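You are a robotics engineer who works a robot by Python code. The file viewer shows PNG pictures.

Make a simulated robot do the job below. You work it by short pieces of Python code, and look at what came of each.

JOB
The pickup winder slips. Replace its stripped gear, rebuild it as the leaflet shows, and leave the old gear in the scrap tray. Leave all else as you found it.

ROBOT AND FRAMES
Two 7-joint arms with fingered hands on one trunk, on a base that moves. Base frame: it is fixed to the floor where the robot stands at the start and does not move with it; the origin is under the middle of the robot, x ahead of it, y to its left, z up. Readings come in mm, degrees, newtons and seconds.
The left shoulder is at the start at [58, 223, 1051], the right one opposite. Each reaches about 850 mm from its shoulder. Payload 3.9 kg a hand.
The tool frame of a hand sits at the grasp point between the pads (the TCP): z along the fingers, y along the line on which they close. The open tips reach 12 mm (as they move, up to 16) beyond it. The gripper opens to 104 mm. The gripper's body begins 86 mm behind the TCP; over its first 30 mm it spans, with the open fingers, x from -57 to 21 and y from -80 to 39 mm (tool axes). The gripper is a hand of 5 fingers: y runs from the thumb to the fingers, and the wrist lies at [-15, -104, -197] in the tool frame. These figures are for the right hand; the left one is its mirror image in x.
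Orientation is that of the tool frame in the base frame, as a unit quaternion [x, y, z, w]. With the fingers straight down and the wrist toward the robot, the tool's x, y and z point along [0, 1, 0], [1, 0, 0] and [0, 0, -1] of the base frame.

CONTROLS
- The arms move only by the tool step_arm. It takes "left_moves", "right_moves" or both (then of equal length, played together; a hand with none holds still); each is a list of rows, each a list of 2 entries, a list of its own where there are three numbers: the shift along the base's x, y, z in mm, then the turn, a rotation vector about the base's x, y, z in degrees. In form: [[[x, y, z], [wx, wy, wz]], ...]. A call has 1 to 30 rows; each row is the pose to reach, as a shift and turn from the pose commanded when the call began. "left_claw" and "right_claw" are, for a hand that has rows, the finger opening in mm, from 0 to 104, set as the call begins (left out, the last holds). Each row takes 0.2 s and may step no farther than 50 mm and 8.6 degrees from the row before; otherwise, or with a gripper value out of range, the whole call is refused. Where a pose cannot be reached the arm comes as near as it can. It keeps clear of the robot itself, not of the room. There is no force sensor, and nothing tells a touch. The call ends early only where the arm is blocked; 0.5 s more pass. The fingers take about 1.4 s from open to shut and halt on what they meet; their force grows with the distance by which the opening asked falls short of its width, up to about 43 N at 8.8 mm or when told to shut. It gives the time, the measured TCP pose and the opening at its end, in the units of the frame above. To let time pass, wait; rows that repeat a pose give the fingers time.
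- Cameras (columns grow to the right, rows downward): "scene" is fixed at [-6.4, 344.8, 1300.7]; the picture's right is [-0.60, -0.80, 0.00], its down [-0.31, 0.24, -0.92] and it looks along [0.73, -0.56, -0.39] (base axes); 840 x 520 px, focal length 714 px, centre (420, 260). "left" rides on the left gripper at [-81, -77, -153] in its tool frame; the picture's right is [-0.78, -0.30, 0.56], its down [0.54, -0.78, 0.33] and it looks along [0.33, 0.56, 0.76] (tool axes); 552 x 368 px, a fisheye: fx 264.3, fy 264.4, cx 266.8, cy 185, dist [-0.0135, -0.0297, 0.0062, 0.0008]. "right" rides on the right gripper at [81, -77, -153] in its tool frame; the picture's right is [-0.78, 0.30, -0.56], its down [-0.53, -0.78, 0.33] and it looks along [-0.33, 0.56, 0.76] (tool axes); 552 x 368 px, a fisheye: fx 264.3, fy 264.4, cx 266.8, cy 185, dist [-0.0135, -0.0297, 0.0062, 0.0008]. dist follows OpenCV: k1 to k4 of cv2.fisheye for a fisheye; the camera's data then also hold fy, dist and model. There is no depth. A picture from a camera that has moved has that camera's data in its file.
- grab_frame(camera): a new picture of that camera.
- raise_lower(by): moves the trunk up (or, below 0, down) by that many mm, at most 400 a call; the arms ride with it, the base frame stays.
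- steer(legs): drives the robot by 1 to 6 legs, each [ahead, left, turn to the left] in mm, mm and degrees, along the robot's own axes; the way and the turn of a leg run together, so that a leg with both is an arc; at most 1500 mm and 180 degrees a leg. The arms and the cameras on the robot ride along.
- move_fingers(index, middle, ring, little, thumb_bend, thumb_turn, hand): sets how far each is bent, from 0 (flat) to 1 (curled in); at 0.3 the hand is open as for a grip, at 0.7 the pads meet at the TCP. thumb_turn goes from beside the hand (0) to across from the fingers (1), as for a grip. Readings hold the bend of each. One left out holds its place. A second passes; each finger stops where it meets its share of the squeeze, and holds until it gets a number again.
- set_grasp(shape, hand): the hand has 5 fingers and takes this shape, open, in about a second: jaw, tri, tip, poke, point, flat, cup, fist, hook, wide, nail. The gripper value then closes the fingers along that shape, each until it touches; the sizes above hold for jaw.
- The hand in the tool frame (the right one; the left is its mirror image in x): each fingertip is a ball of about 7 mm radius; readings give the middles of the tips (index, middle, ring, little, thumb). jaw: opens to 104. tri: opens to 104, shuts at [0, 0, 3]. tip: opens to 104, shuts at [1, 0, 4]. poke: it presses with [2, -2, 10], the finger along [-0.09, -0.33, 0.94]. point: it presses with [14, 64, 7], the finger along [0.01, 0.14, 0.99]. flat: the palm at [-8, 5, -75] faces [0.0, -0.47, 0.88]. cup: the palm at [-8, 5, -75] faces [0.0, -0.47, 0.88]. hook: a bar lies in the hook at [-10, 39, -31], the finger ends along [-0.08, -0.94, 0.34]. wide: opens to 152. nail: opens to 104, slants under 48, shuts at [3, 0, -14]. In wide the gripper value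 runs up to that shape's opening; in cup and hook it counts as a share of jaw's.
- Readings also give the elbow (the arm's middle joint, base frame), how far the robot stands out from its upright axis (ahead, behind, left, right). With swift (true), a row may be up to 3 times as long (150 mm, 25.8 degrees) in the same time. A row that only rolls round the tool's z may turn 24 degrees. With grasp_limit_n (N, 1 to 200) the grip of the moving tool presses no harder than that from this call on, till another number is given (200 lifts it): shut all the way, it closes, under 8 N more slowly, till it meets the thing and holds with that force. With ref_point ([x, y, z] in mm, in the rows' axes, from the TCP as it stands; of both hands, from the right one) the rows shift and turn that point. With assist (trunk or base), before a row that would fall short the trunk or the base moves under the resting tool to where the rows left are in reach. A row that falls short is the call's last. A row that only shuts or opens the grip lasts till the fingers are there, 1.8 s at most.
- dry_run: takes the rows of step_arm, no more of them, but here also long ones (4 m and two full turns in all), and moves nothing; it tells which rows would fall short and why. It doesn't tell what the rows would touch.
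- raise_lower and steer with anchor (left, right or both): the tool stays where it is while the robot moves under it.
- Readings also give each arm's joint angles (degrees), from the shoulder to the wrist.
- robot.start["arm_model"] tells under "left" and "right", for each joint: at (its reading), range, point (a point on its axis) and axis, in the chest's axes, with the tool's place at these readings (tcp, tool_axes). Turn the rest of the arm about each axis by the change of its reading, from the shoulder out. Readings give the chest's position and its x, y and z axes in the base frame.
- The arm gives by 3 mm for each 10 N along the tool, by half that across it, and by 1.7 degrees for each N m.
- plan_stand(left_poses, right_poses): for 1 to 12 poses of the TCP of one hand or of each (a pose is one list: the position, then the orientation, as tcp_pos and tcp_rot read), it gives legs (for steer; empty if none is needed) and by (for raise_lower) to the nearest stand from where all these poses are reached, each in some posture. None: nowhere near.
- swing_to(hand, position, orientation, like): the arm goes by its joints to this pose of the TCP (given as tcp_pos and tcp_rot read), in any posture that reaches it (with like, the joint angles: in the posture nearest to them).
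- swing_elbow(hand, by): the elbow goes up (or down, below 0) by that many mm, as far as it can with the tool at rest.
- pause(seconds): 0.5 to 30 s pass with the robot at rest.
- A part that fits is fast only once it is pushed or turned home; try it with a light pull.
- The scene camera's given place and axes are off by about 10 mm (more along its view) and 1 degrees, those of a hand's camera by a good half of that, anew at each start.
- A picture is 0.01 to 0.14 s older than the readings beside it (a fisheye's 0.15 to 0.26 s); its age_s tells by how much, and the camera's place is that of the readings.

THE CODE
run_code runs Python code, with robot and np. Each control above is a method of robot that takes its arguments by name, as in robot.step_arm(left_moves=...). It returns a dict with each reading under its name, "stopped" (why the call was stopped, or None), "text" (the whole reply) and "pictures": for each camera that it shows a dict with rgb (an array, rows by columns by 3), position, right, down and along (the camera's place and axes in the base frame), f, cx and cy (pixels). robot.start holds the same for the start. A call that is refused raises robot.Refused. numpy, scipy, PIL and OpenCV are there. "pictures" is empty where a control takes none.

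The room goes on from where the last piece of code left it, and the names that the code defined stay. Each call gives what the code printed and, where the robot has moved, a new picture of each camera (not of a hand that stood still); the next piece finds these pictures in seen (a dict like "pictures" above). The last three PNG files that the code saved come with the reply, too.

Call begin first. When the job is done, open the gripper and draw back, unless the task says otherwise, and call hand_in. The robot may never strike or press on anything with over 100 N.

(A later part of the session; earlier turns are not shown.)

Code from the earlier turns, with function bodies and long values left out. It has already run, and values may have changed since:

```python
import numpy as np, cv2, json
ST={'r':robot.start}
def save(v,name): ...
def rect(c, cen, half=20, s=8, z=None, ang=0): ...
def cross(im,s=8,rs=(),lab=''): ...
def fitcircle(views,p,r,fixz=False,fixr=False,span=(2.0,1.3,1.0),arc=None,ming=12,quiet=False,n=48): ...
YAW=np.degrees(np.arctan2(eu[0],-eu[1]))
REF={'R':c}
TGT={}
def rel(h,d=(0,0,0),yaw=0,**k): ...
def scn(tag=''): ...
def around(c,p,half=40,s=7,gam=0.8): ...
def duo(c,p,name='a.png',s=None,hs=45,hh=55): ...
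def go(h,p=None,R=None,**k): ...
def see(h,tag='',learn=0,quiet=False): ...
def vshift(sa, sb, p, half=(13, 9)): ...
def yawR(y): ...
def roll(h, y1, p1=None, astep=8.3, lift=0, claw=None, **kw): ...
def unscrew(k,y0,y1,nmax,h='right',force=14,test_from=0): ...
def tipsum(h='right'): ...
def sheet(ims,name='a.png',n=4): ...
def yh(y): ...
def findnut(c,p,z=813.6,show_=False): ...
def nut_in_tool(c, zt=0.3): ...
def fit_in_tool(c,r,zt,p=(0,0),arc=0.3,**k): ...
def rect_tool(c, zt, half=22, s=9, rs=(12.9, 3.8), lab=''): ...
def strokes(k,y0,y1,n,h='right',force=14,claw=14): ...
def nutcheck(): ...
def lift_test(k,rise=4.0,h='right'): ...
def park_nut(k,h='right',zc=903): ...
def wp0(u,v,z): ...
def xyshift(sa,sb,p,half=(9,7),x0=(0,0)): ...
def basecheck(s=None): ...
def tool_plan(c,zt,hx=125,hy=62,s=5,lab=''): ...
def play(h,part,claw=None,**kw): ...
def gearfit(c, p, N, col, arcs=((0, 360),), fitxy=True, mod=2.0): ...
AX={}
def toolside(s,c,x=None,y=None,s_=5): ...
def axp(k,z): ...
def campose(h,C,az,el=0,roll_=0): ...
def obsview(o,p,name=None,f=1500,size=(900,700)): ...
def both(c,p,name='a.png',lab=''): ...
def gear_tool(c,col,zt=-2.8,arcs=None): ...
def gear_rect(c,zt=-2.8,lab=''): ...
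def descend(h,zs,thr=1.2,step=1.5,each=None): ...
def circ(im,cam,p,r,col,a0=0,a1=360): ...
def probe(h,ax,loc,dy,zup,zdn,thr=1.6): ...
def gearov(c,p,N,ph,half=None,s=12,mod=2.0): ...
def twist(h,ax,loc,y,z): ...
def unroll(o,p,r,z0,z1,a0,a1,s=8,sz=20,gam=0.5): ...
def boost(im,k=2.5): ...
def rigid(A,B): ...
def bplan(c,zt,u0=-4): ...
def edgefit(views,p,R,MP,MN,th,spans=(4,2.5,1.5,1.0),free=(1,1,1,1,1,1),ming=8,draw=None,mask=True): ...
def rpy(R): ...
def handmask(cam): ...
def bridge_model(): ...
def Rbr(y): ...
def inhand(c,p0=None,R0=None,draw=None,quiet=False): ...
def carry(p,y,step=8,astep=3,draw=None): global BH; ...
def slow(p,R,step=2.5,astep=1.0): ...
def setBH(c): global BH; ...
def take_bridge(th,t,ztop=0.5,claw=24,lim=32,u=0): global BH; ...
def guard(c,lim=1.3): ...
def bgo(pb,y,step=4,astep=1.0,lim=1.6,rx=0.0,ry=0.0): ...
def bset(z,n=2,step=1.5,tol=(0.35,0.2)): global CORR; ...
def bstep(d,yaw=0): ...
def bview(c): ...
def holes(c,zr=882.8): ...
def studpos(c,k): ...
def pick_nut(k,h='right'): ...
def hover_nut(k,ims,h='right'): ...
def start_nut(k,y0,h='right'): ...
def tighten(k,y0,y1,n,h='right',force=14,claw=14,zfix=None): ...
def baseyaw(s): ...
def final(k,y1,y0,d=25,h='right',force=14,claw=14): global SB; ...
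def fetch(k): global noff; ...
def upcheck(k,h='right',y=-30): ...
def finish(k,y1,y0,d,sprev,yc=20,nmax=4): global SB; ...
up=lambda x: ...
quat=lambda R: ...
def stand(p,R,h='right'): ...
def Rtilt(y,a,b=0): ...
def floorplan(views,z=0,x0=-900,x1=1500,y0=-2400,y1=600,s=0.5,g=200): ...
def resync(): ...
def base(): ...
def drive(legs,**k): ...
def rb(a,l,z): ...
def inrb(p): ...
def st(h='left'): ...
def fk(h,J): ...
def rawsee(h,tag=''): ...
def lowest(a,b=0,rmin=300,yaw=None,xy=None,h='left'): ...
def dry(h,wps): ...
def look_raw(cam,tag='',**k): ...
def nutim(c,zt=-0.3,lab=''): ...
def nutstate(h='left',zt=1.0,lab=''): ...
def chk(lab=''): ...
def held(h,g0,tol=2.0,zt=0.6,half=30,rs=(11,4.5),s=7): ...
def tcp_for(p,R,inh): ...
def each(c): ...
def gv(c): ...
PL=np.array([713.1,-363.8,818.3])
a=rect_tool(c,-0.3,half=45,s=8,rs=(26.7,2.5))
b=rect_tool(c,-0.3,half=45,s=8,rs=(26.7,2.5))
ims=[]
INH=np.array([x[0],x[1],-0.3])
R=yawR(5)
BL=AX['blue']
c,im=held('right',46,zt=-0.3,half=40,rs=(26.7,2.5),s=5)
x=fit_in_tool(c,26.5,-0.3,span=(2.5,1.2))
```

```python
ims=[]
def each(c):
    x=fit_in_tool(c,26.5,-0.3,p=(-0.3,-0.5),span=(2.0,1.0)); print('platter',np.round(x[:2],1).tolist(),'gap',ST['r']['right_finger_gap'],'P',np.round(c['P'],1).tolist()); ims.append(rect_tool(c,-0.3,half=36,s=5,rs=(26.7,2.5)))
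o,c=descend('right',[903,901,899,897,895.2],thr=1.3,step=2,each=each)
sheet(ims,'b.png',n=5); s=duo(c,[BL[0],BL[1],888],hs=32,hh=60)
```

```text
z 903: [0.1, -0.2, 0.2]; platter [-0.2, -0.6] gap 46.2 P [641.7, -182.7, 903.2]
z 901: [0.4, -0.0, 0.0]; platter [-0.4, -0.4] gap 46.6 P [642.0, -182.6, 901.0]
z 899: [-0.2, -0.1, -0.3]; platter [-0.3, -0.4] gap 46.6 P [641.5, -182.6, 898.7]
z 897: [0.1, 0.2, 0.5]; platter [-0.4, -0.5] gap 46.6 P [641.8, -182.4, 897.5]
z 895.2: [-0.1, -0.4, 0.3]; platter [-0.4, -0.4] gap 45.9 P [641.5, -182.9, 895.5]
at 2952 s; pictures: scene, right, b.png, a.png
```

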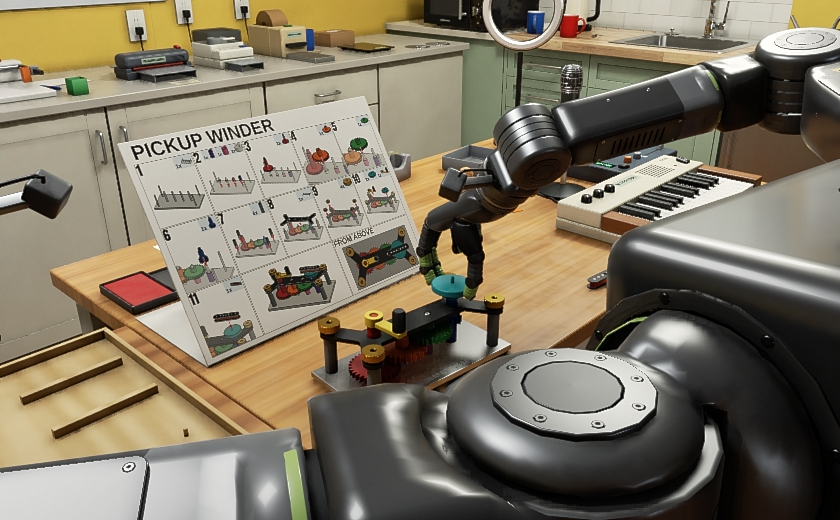

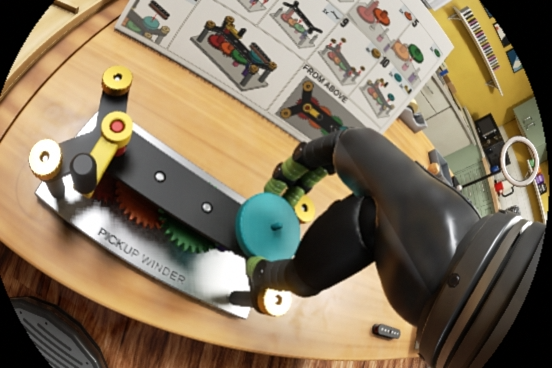

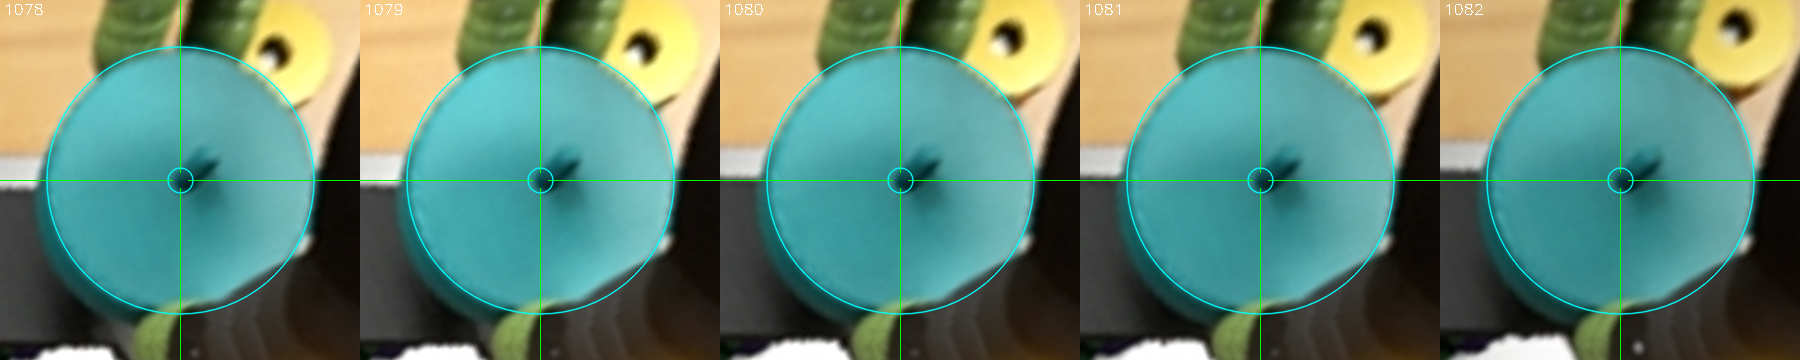

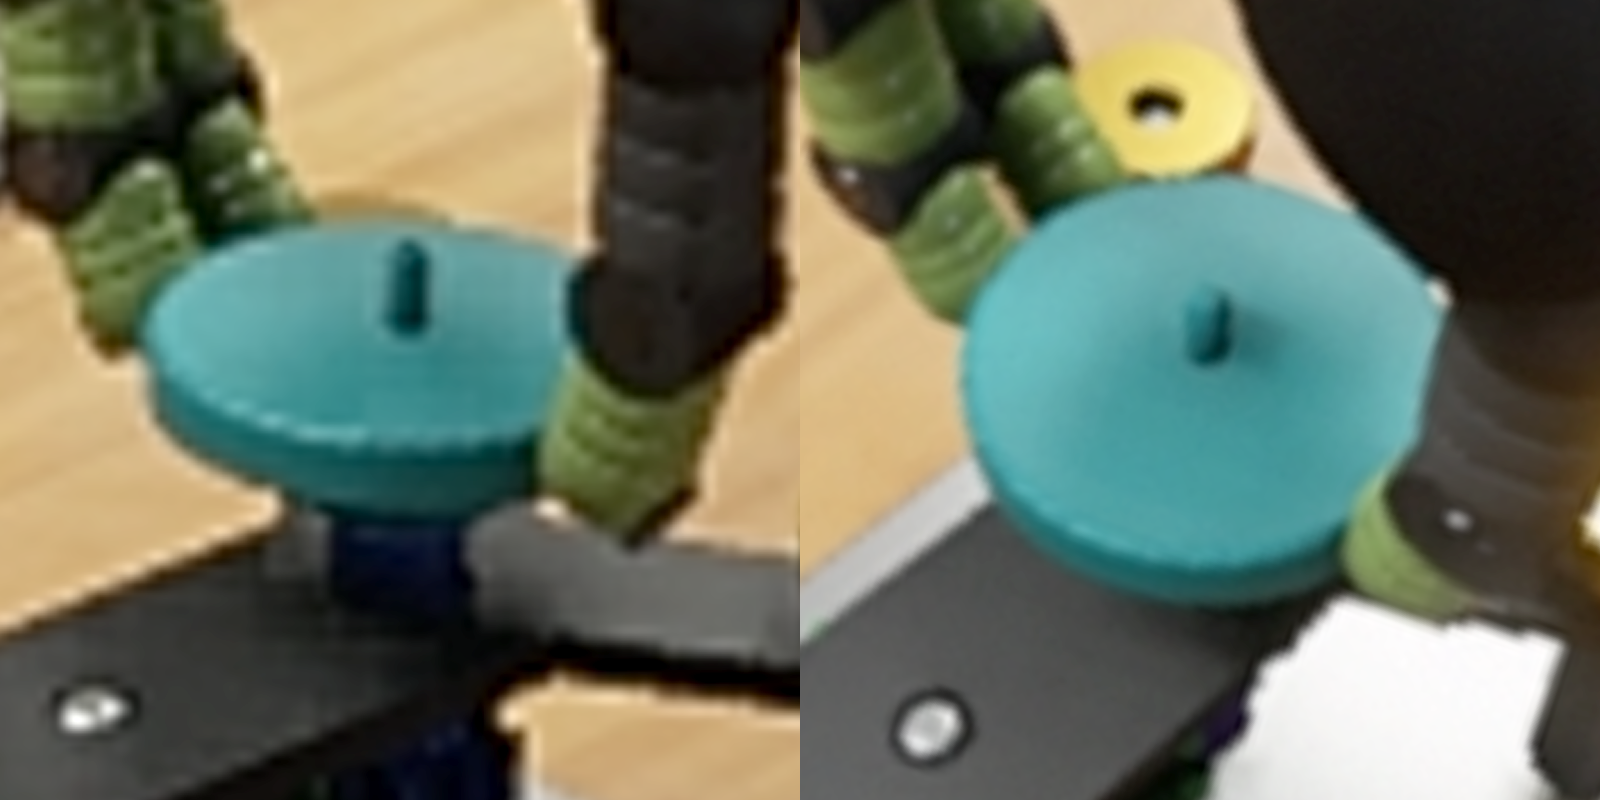

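```python
ims=[]
for z in [893.6,892.3,891,889.8,888.7]:
    o,c=descend('right',[z],thr=3.3,step=1.5,each=each)
    x=fit_in_tool(c,26.5,-0.3,p=(-0.3,-0.5),span=(2.0,1.0))
    if not o or np.hypot(x[0]+0.3,x[1]+0.5)>2.2: print('stop'); break
sheet(ims,'b.png',n=5); s=duo(c,[BL[0],BL[1],888],hs=32,hh=60)
```

```text
z 893.6: [-0.4, 0.4, -0.1]; platter [-0.8, -0.2] gap 45.9 P [641.2, -182.1, 893.5]

z 892.3: [0.0, 0.6, 0.1]; platter [-0.8, -0.2] gap 46.1 P [641.6, -181.9, 892.4]

z 891: [-0.2, 0.1, 1.0]; platter [-0.6, -0.3] gap 45.6 P [641.4, -182.5, 892.0]

z 889.8: [0.0, 0.2, 1.9]; platter [-0.7, -0.3] gap 45.9 P [641.7, -182.4, 891.7]

z 888.7: [-0.2, -0.1, 2.8]; platter [-0.5, -0.1] gap 46.1 P [641.4, -182.7, 891.5]
at 2957 s; pictures: scene, right, b.png, a.png
```

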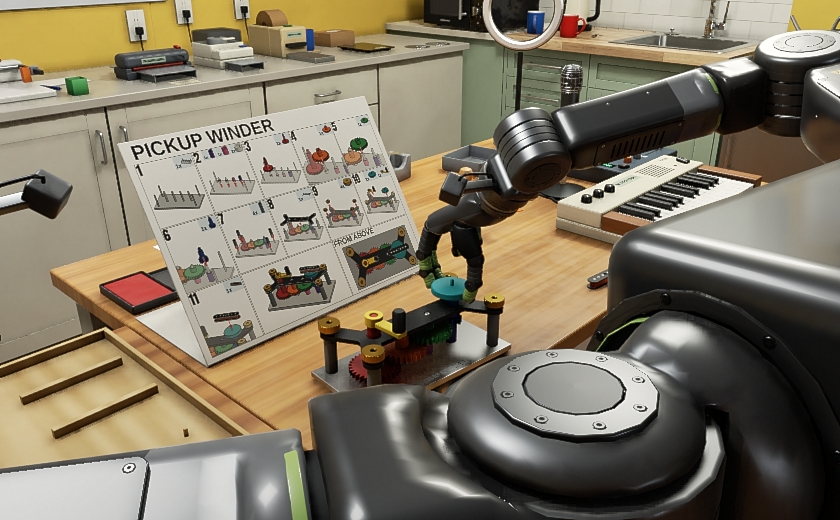

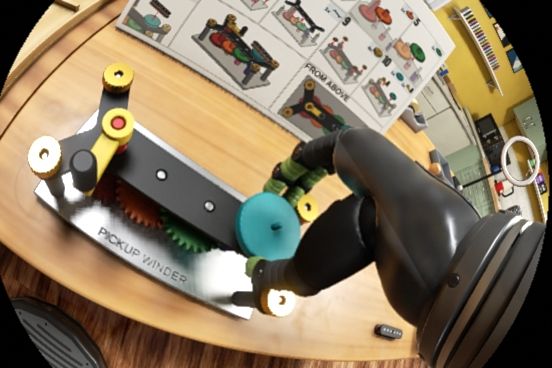

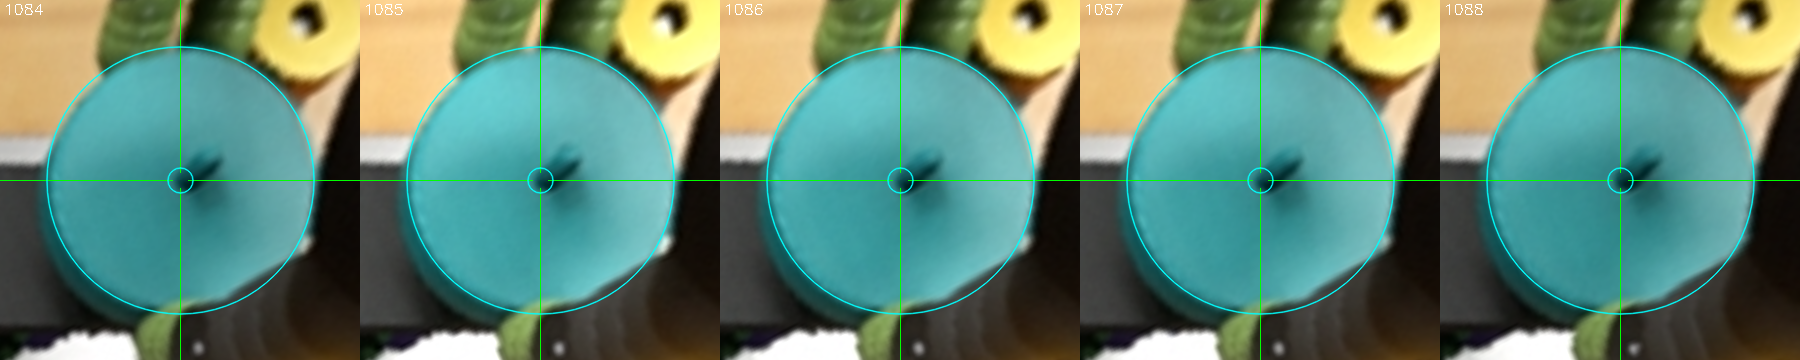

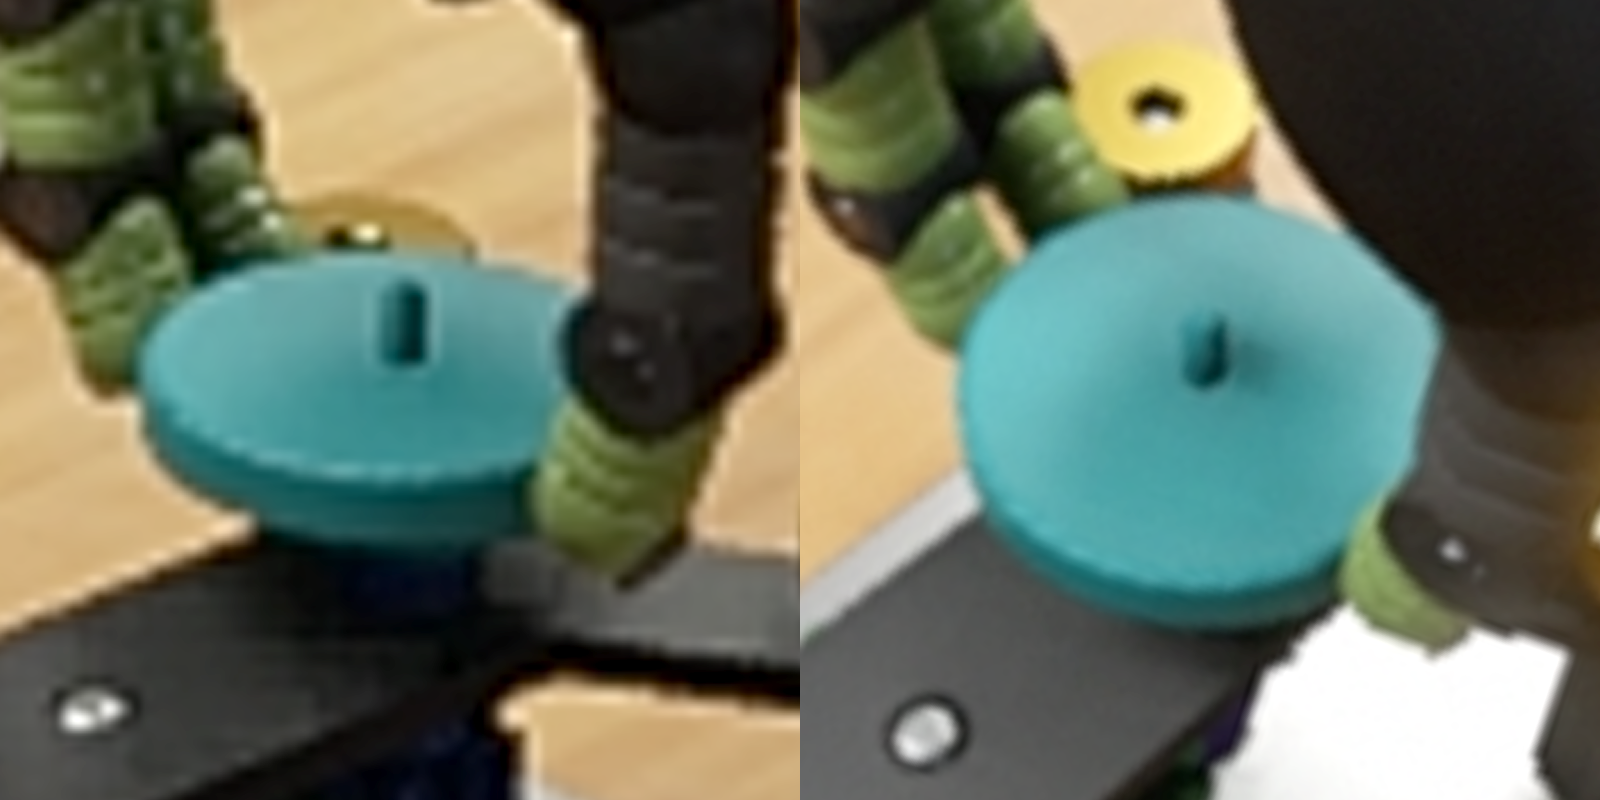

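```python
xy=TGT['right'][0][:2]; sims=[]; SS=[]
for z in [892,895.5]:
    go('right',np.r_[xy,z],step=1.5); c=see('right'); s=scn(); SS.append(s); a=around(s,[BL[0],BL[1],865],36,11); sims.append((255*(a/255.)**0.6).astype(np.uint8))
print('pinion',vshift(SS[0],SS[1],np.array([BL[0]-4,BL[1]-6,848]),(5,6)),'platter',vshift(SS[0],SS[1],np.array([BL[0],BL[1],895]),(8,6)))
sheet(sims,'b.png',n=2)
```

```text
see right 1090  tool [641.4, -182.8, 892.1] off tgt [-0.2, -0.2, 0.1] [-0.2, 0.1, 0.1] gap 46.0 tips [[9.0, 30.0, 4.7], [-9.0, 31.1, 3.7], [0.7, -31.3, 3.7]]
see right 1092  tool [641.4, -183.2, 895.8] off tgt [-0.2, -0.7, 0.3] [-0.2, 0.0, 0.1] gap 46.0 tips [[9.0, 30.0, 4.7], [-9.0, 31.1, 3.7], [0.7, -31.3, 3.7]]
pinion (1.85, np.float64(0.72)) platter (3.65, np.float64(0.97))
at 2960 s; pictures: scene, right, b.png
```

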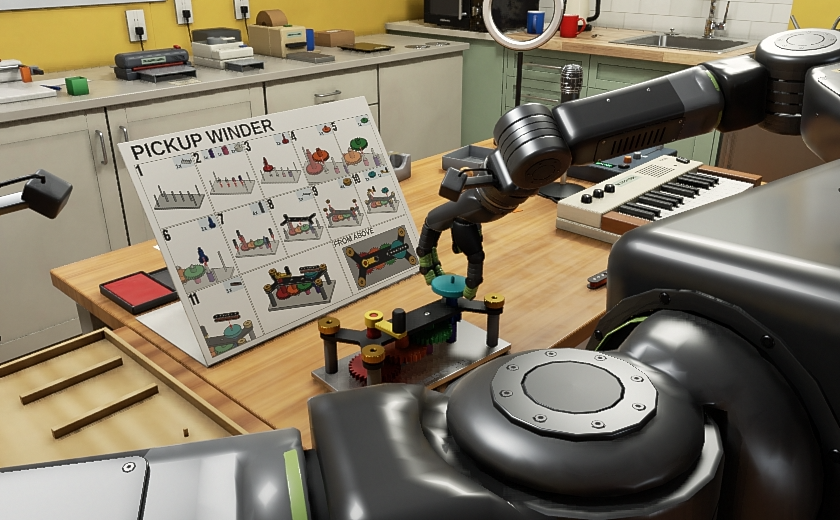

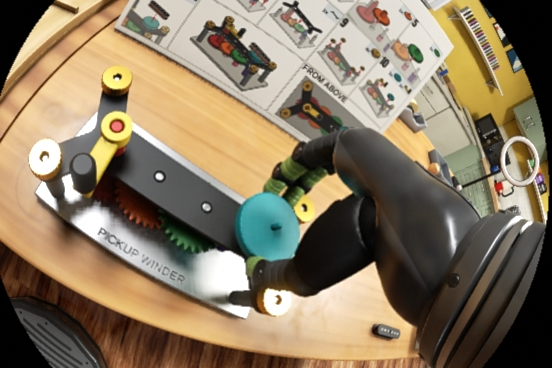

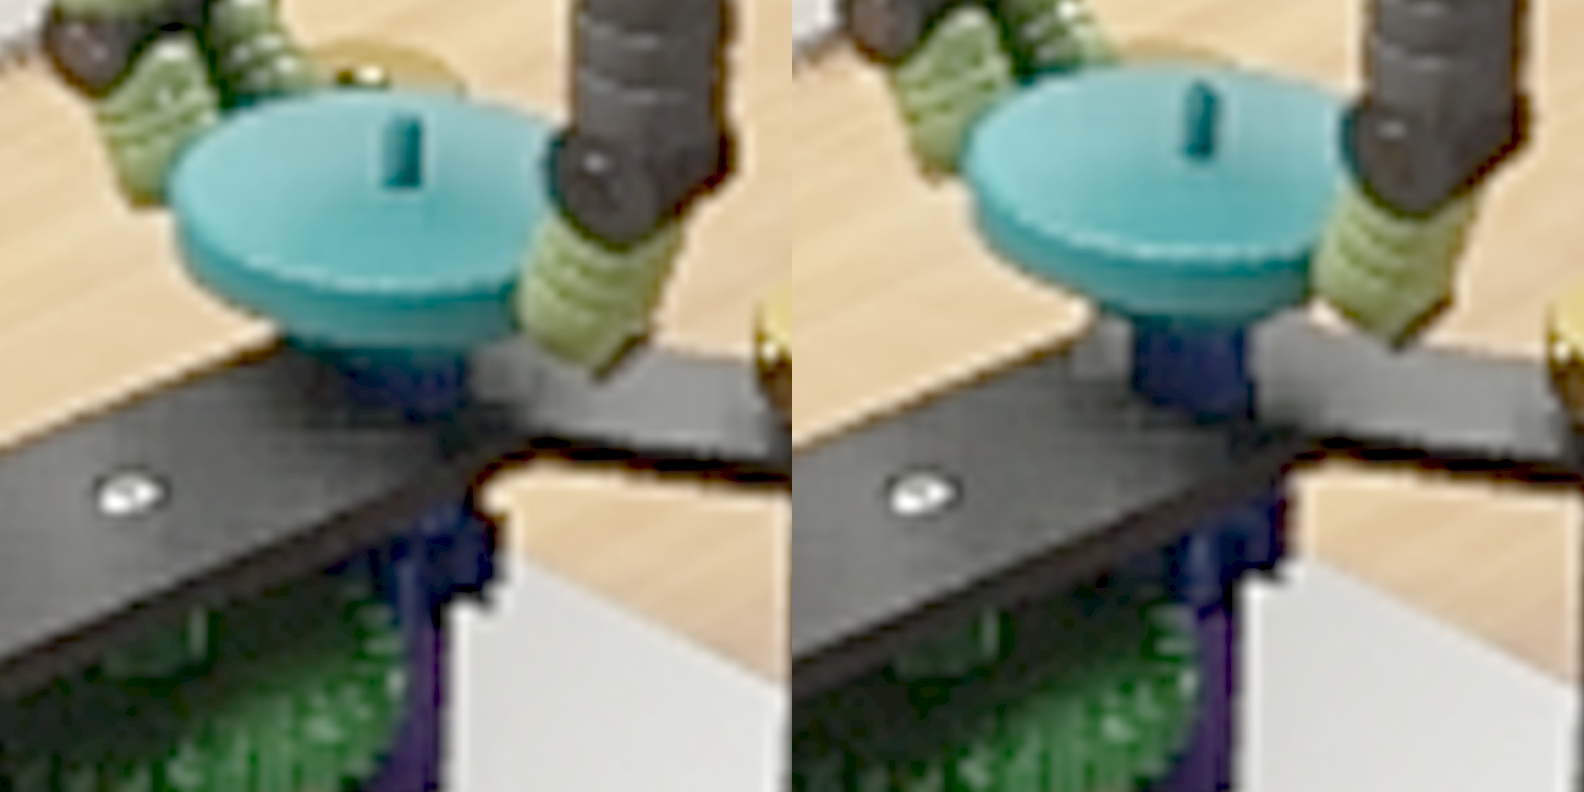

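```python
go('right',np.r_[xy,889.5],step=1.5); c=see('right'); go('right',np.r_[xy,892.2],step=1.5)
go('right',claw=66); c=see('right'); va=[]
for p,y in [([641.3,-182.8,925],5),([641.3,-182.8,935],45)]:
    go('right',p,yawR(y),step=6,astep=5); va.append(see('right'))
x=fitcircle(va,[641.3,-182.8,892.8],26.6,fixz=True,span=(2,1.2),arc=0.3); x2=fitcircle(va,x[:3],26.6,fixr=True,span=(2,1.2),arc=0.3); PLT=x2
go('right',[660,-400,935],yawR(5),step=20,astep=6,claw=40); s=scn()
a=around(s,[641.3,-182.8,885],45,8); b=around(REF['scene'],[642,-182.3,885],45,8); save(np.hstack([a,b]),'b.png')
views=[]
for p,y in [([655,-490,885],25),([655,-509.5,865],5)]:
    go('right',p,yawR(y),step=15,astep=6); views.append(see('right',learn=0.5))
sheet([cross(rect(c,[655,-509.5,813],50,8,ang=YAW),8,(2.5,),str(c['id'])) for c in views],n=2); st('right')
```

```text
see right 1094  tool [641.7, -182.8, 891.6] off tgt [0.1, -0.2, 2.1] [-0.1, -0.0, 0.1] gap 46.0 tips [[9.0, 30.0, 4.7], [-9.0, 31.1, 3.7], [0.7, -31.3, 3.7]]
see right 1095  tool [641.3, -182.8, 891.8] off tgt [-0.3, -0.3, -0.4] [-0.2, 0.1, 0.1] gap 66.8 tips [[9.2, 39.9, 4.2], [-8.6, 40.1, 3.3], [0.3, -40.4, 3.4]]
see right 1096  tool [641.2, -182.6, 924.8] off tgt [-0.1, 0.2, -0.2] [-0.2, 0.0, 0.1] gap 66.8 tips [[9.2, 39.9, 4.2], [-8.6, 40.1, 3.3], [0.3, -40.4, 3.4]]
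see right 1097  tool [641.7, -183.2, 934.9] off tgt [0.4, -0.4, -0.1] [0.1, 0.1, -0.2] gap 66.8 tips [[9.2, 39.9, 4.2], [-8.6, 40.1, 3.3], [0.3, -40.4, 3.4]]
circle [640.67, -182.62, 892.8, 26.61] n 56 mad 0.17
circle [641.03, -182.76, 892.34, 26.6] n 57 mad 0.17
see right 1099  tool [654.5, -490.2, 884.8] off tgt [-0.5, -0.2, -0.2] [0.2, 0.1, -0.0] gap 39.8 tips [[8.2, 27.1, 3.7], [-9.9, 27.1, 5.0], [0.0, -28.0, 3.0]]
see right 1100  tool [654.5, -509.7, 865.9] off tgt [-0.5, -0.2, 0.9] [0.1, 0.1, 0.0] gap 39.8 tips [[8.2, 27.1, 3.7], [-9.9, 27.1, 5.0], [0.0, -28.0, 3.0]]
tcp [ 565. -462.  866.] elbow [ 166. -526. 1114.] chest [   2.    0. 1106.] J [104, 71, -108, 83, 88, -44, 9] [-222.0, 170.0] [631.0, 406.0, 588.0, 589.0]
at 2976 s; pictures: scene, right, b.png, a.png
```

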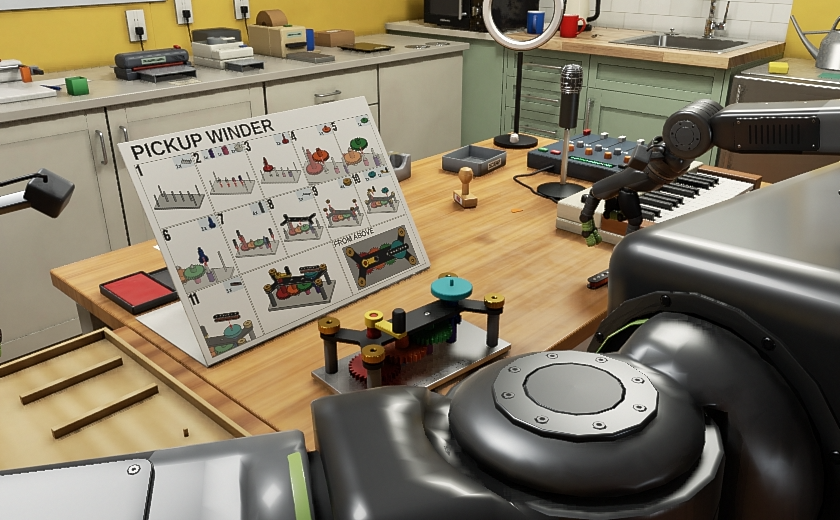

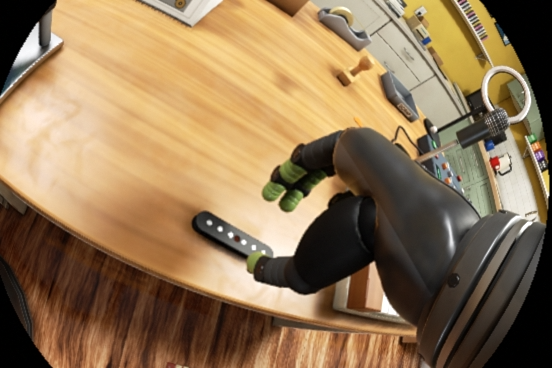

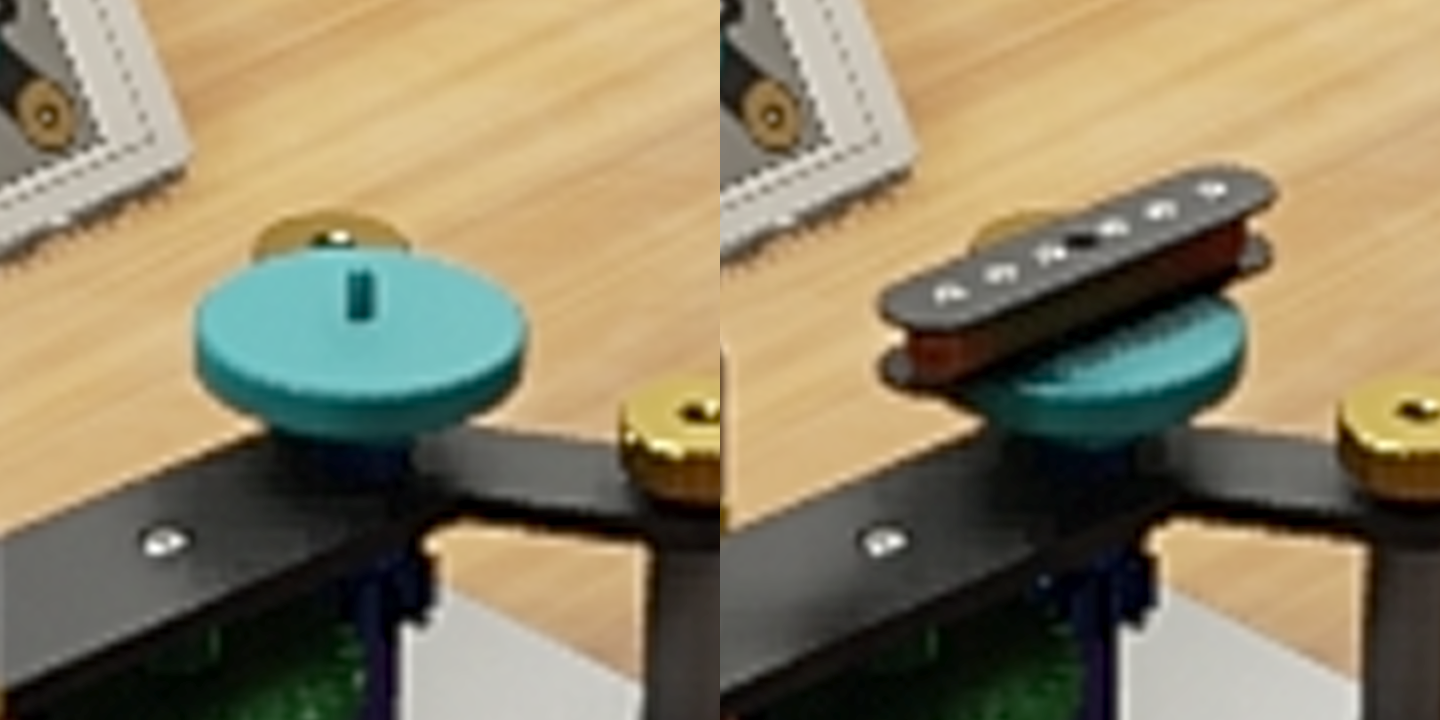

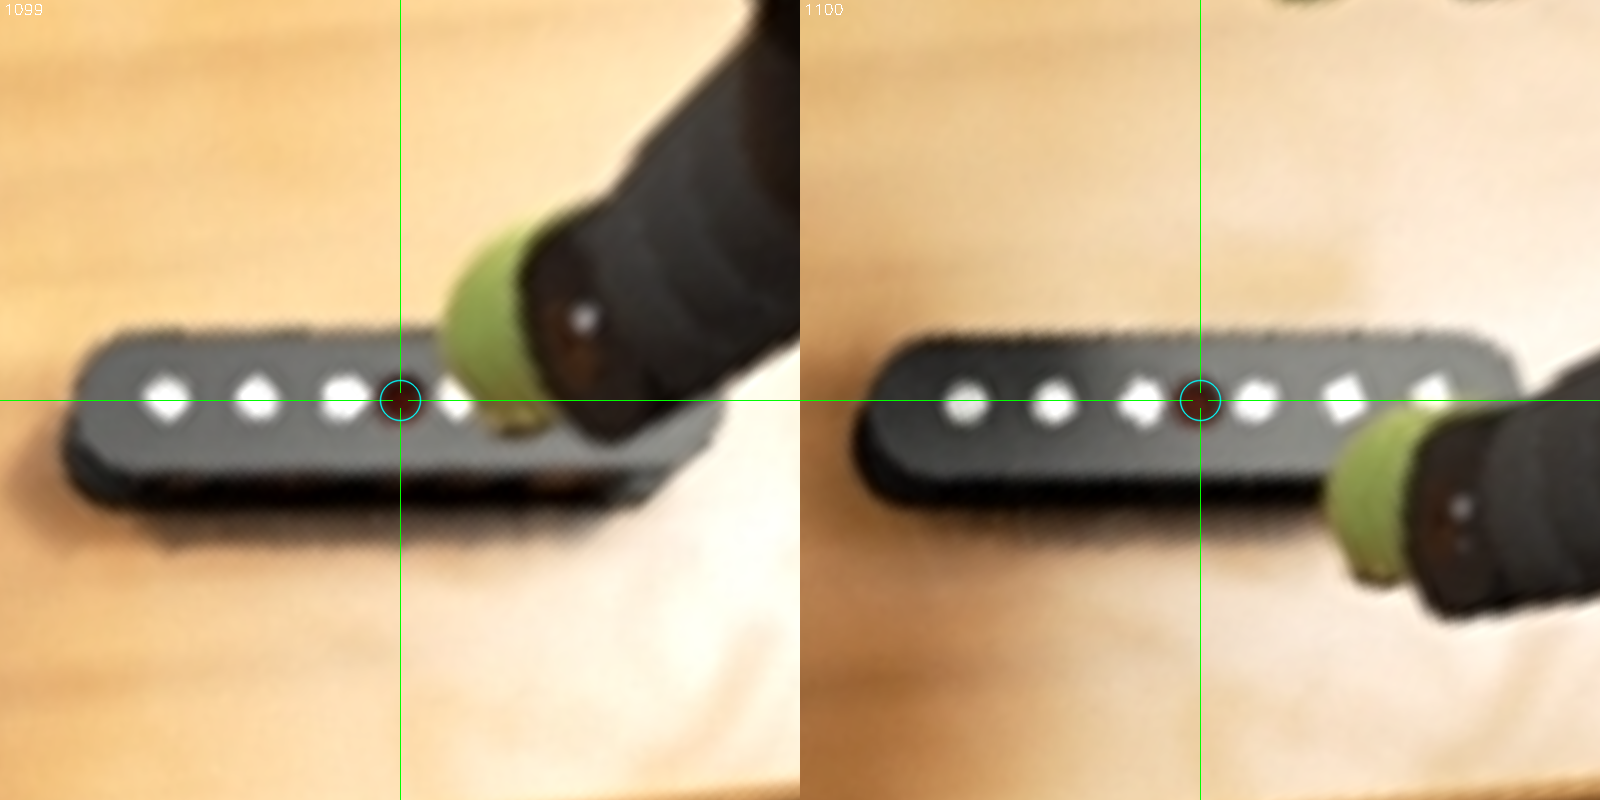

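```python
BB=np.array([655,-509.5,813.2]); R=yawR(YAW)
r=dry('right',[(BB+[0,0,30],R),(BB,R),(BB+[0,0,60],R),([680,-400,930],R),([641,-183,930],R),([641,-183,900],R)]); print(r); assert 'every row' in r
go('right',BB+[0,0,30],R,step=8,claw=32); c=see('right',learn=0.6)
go('right',BB+[0,0,16],step=6); c=see('right',learn=0.6)
o,c=descend('right',[823,818,815,813.2],thr=1.8,step=3)
a=rect_tool(c,c['P'][2]-813,half=45,s=7,rs=(2.5,8.5))
assert o
go('right',claw=7,grasp_limit_n=15); c=see('right'); b=rect_tool(c,0.2,half=45,s=7,rs=(2.5,8.5))
rel('right',[0,0,7],step=3); c=see('right'); d=rect_tool(c,0.2,half=45,s=7,rs=(2.5,8.5))
sheet([a,b,d],'b.png',n=3); duo(c,c['P'],hh=70)
```

```text
every row is in reach
see right 1101  tool [655.7, -509.6, 843.4] off tgt [0.7, -0.1, 0.2] [0.2, 0.1, -0.0] gap 31.8 tips [[8.8, 21.9, 4.0], [-8.8, 22.8, 4.2], [0.1, -23.7, 3.1]]
see right 1102  tool [655.0, -508.8, 828.7] off tgt [0.0, 0.7, -0.5] [-0.2, -0.2, -0.1] gap 31.8 tips [[8.8, 21.9, 4.0], [-8.8, 22.8, 4.2], [0.1, -23.7, 3.1]]
z 823: [0.0, 0.4, 0.0]; z 818: [-0.2, 0.7, -0.0]; z 815: [0.0, 0.6, -0.1]; z 813.2: [-0.1, 1.0, -0.3]; 
see right 1107  tool [655.0, -508.5, 812.8] off tgt [0.0, 1.0, -0.4] [-0.2, -0.2, -0.0] gap 17.0 tips [[9.0, 13.9, 3.7], [-9.2, 14.1, 3.3], [0.4, -12.8, 1.9]]
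see right 1108  tool [655.0, -509.1, 820.3] off tgt [-0.0, 0.4, 0.1] [-0.2, -0.2, -0.0] gap 17.0 tips [[9.0, 13.9, 3.7], [-9.2, 14.1, 3.3], [0.4, -12.8, 1.9]]
at 2987 s; pictures: scene, right, b.png, a.png
```

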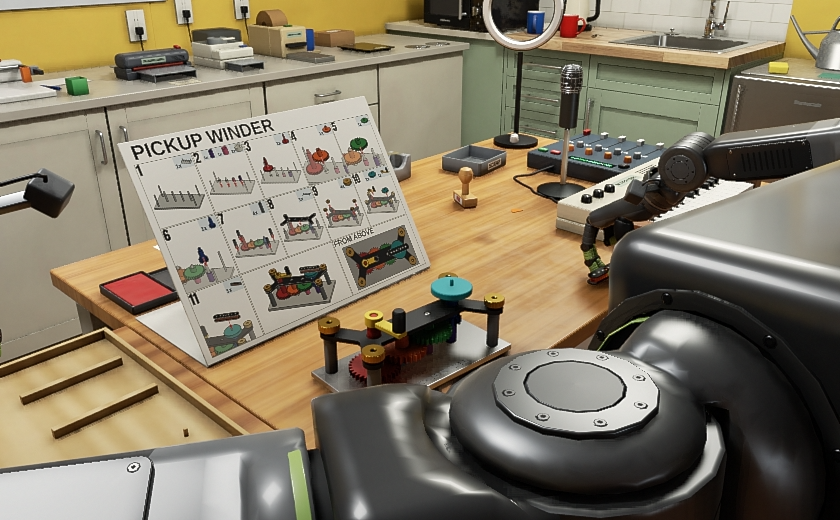

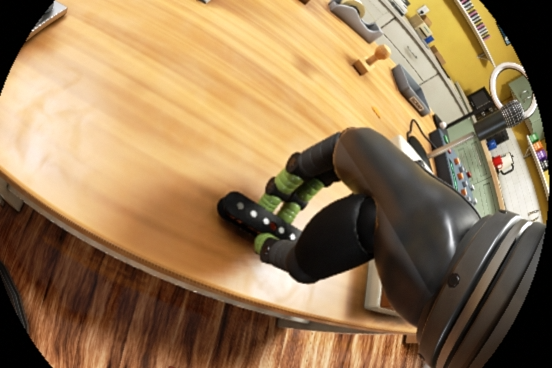

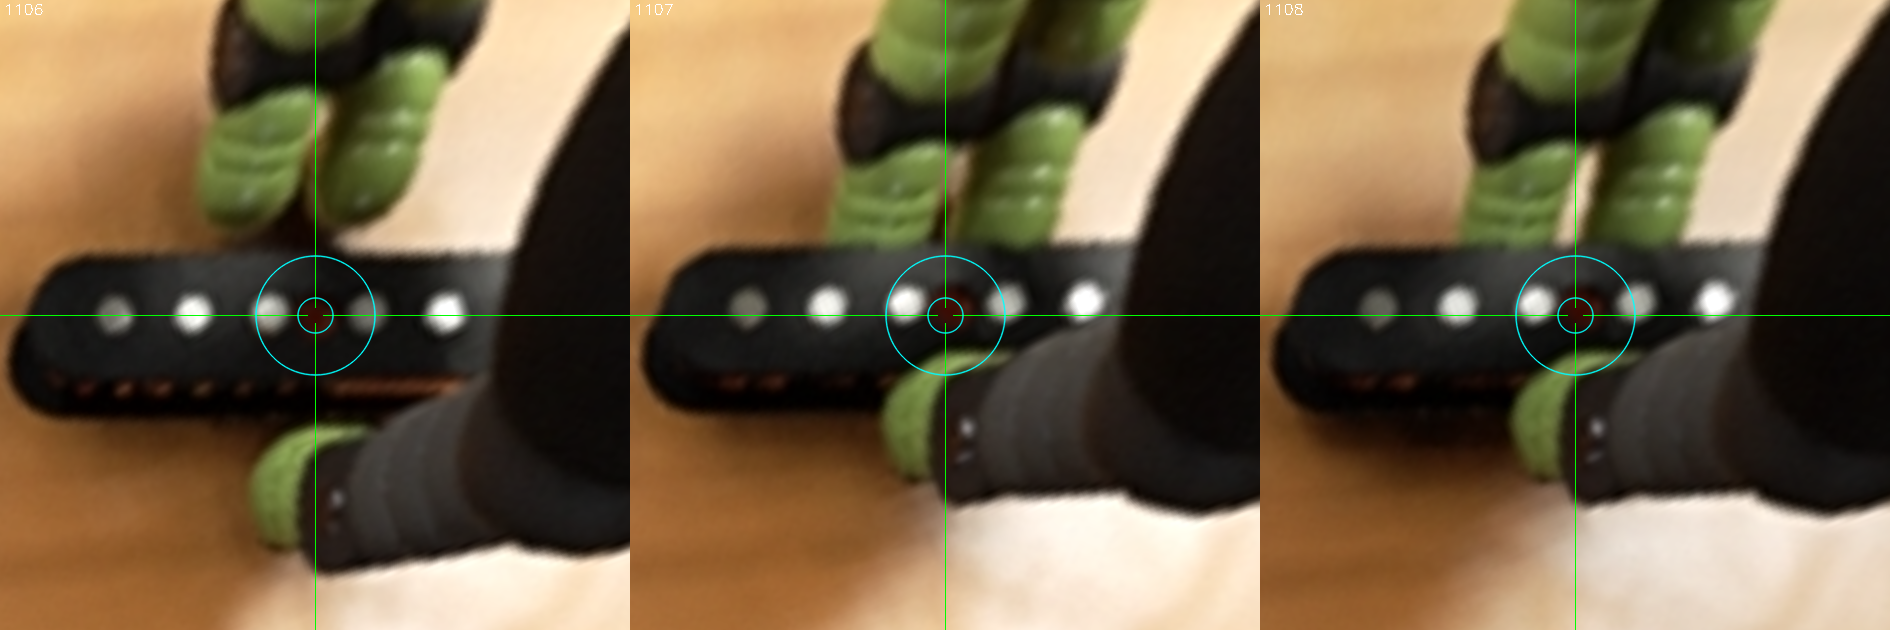

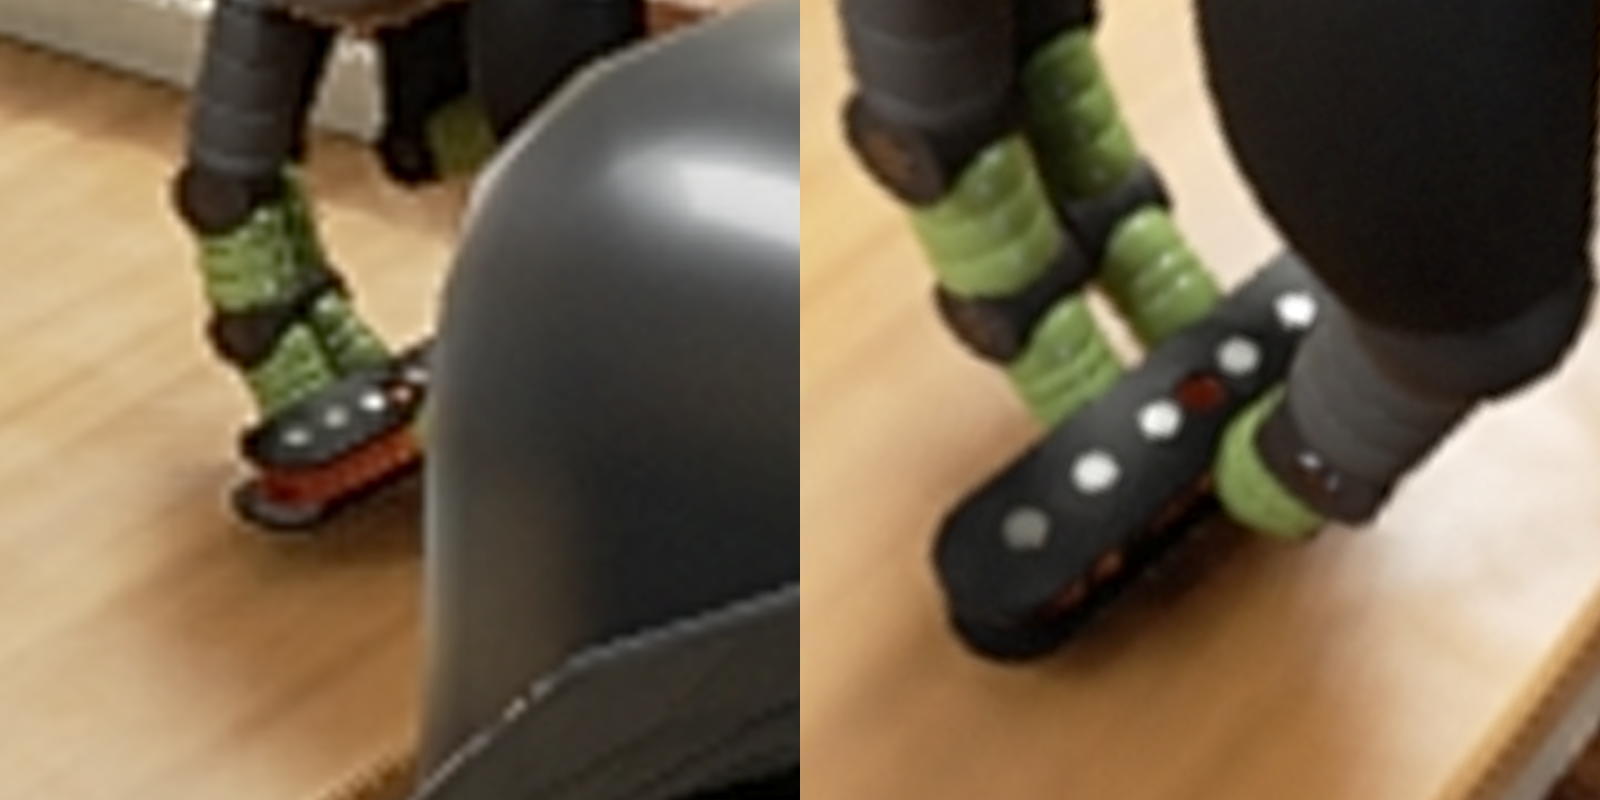

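```python
def poles(c,zt=-2.5,s=10,half=45):
    im=rect(nut_in_tool(c),[0,0,-zt],half,s,ang=-90).astype(float); g=im.min(2); out=[]
    for x0 in [29,18,7,-7,-18]:
        u0=(half-x0)*s; v0=half*s; Y,X=np.mgrid[:g.shape[0],:g.shape[1]]
        for it in range(3):
            m=np.hypot(X-u0,Y-v0)<3.8*s; w=np.clip(g-0.5*(np.percentile(g[m],95)+np.percentile(g[m],15)),0,None)*m
            u0,v0=(w*X).sum()/w.sum(),(w*Y).sum()/w.sum()
        out.append([half-u0/s,half-v0/s])
    out=np.array(out); return out,(out[2]+out[3]+out[1]+out[4])/4,out[0,0]-out[4,0]
print(poles(c))
ims=[]
for p in [[690,-490,850],[690,-340,928],[655,-230,928]]:
    go('right',p,step=6); c,im=held('right',17,tol=3,zt=-2.5,half=45,rs=(2.5,8.5),s=5); ims.append(im); print(poles(c)[1:])
INH=np.array([0,0.4,-2.5]); PIN=np.array([641.0,-182.75])
for z in [928,922,919]:
    go('right',tcp_for([PIN[0],PIN[1],z],R,INH),step=5); c=see('right',learn=0.5,quiet=True)
go('right'); c,im=held('right',17,tol=3,zt=-2.5,half=45,rs=(2.5,8.5),s=5); ims.append(im); print(poles(c))
sheet(ims,'b.png'); s=duo(c,[PIN[0],PIN[1],905],hs=36,hh=70)
```

```text
(array([[ 28.9,  -0.5],
       [ 18. ,  -0.1],
       [  7.1,   0.2],
       [ -7.1,   0.3],
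       [-18.2,   0.5]]), array([-0. ,  0.2]), np.float64(47.068742491111166))
see right 1110  tool [690.3, -490.1, 849.9] off tgt [0.3, -0.1, -0.1] [-0.1, -0.3, -0.0] gap 16.4 tips [[8.1, 14.2, 4.8], [-8.9, 14.6, 2.2], [-0.7, -13.1, 2.0]]
(array([-0.6,  0.3]), np.float64(46.741859773131566))
see right 1111  tool [689.9, -339.9, 928.2] off tgt [-0.1, 0.1, 0.2] [0.0, 0.2, 0.0] gap 16.2 tips [[8.5, 13.0, 2.8], [-8.8, 13.8, 2.6], [-0.4, -12.9, 1.5]]
(array([ 0.1, -0.2]), np.float64(46.747695920984405))
see right 1112  tool [654.5, -229.7, 927.5] off tgt [-0.5, 0.3, -0.5] [-0.0, 0.2, 0.0] gap 16.2 tips [[8.5, 13.0, 2.8], [-8.8, 13.8, 2.6], [-0.4, -12.9, 1.5]]
(array([ 0.2, -0.3]), np.float64(47.17910742566578))
see right 1116  tool [640.7, -182.1, 916.0] off tgt [0.1, 0.7, -0.5] [0.3, -0.0, -0.0] gap 16.5 tips [[9.4, 13.4, 3.0], [-8.5, 13.6, 3.5], [-0.4, -12.9, 1.5]]
(array([[ 29.2,  -1.1],
       [ 18. ,  -0.7],
       [  7.1,  -0.4],
       [ -6.9,  -0. ],
       [-17.7,   0.4]]), array([ 0.1, -0.2]), np.float64(46.85605783201194))
at 3008 s; pictures: scene, right, b.png, a.png
```

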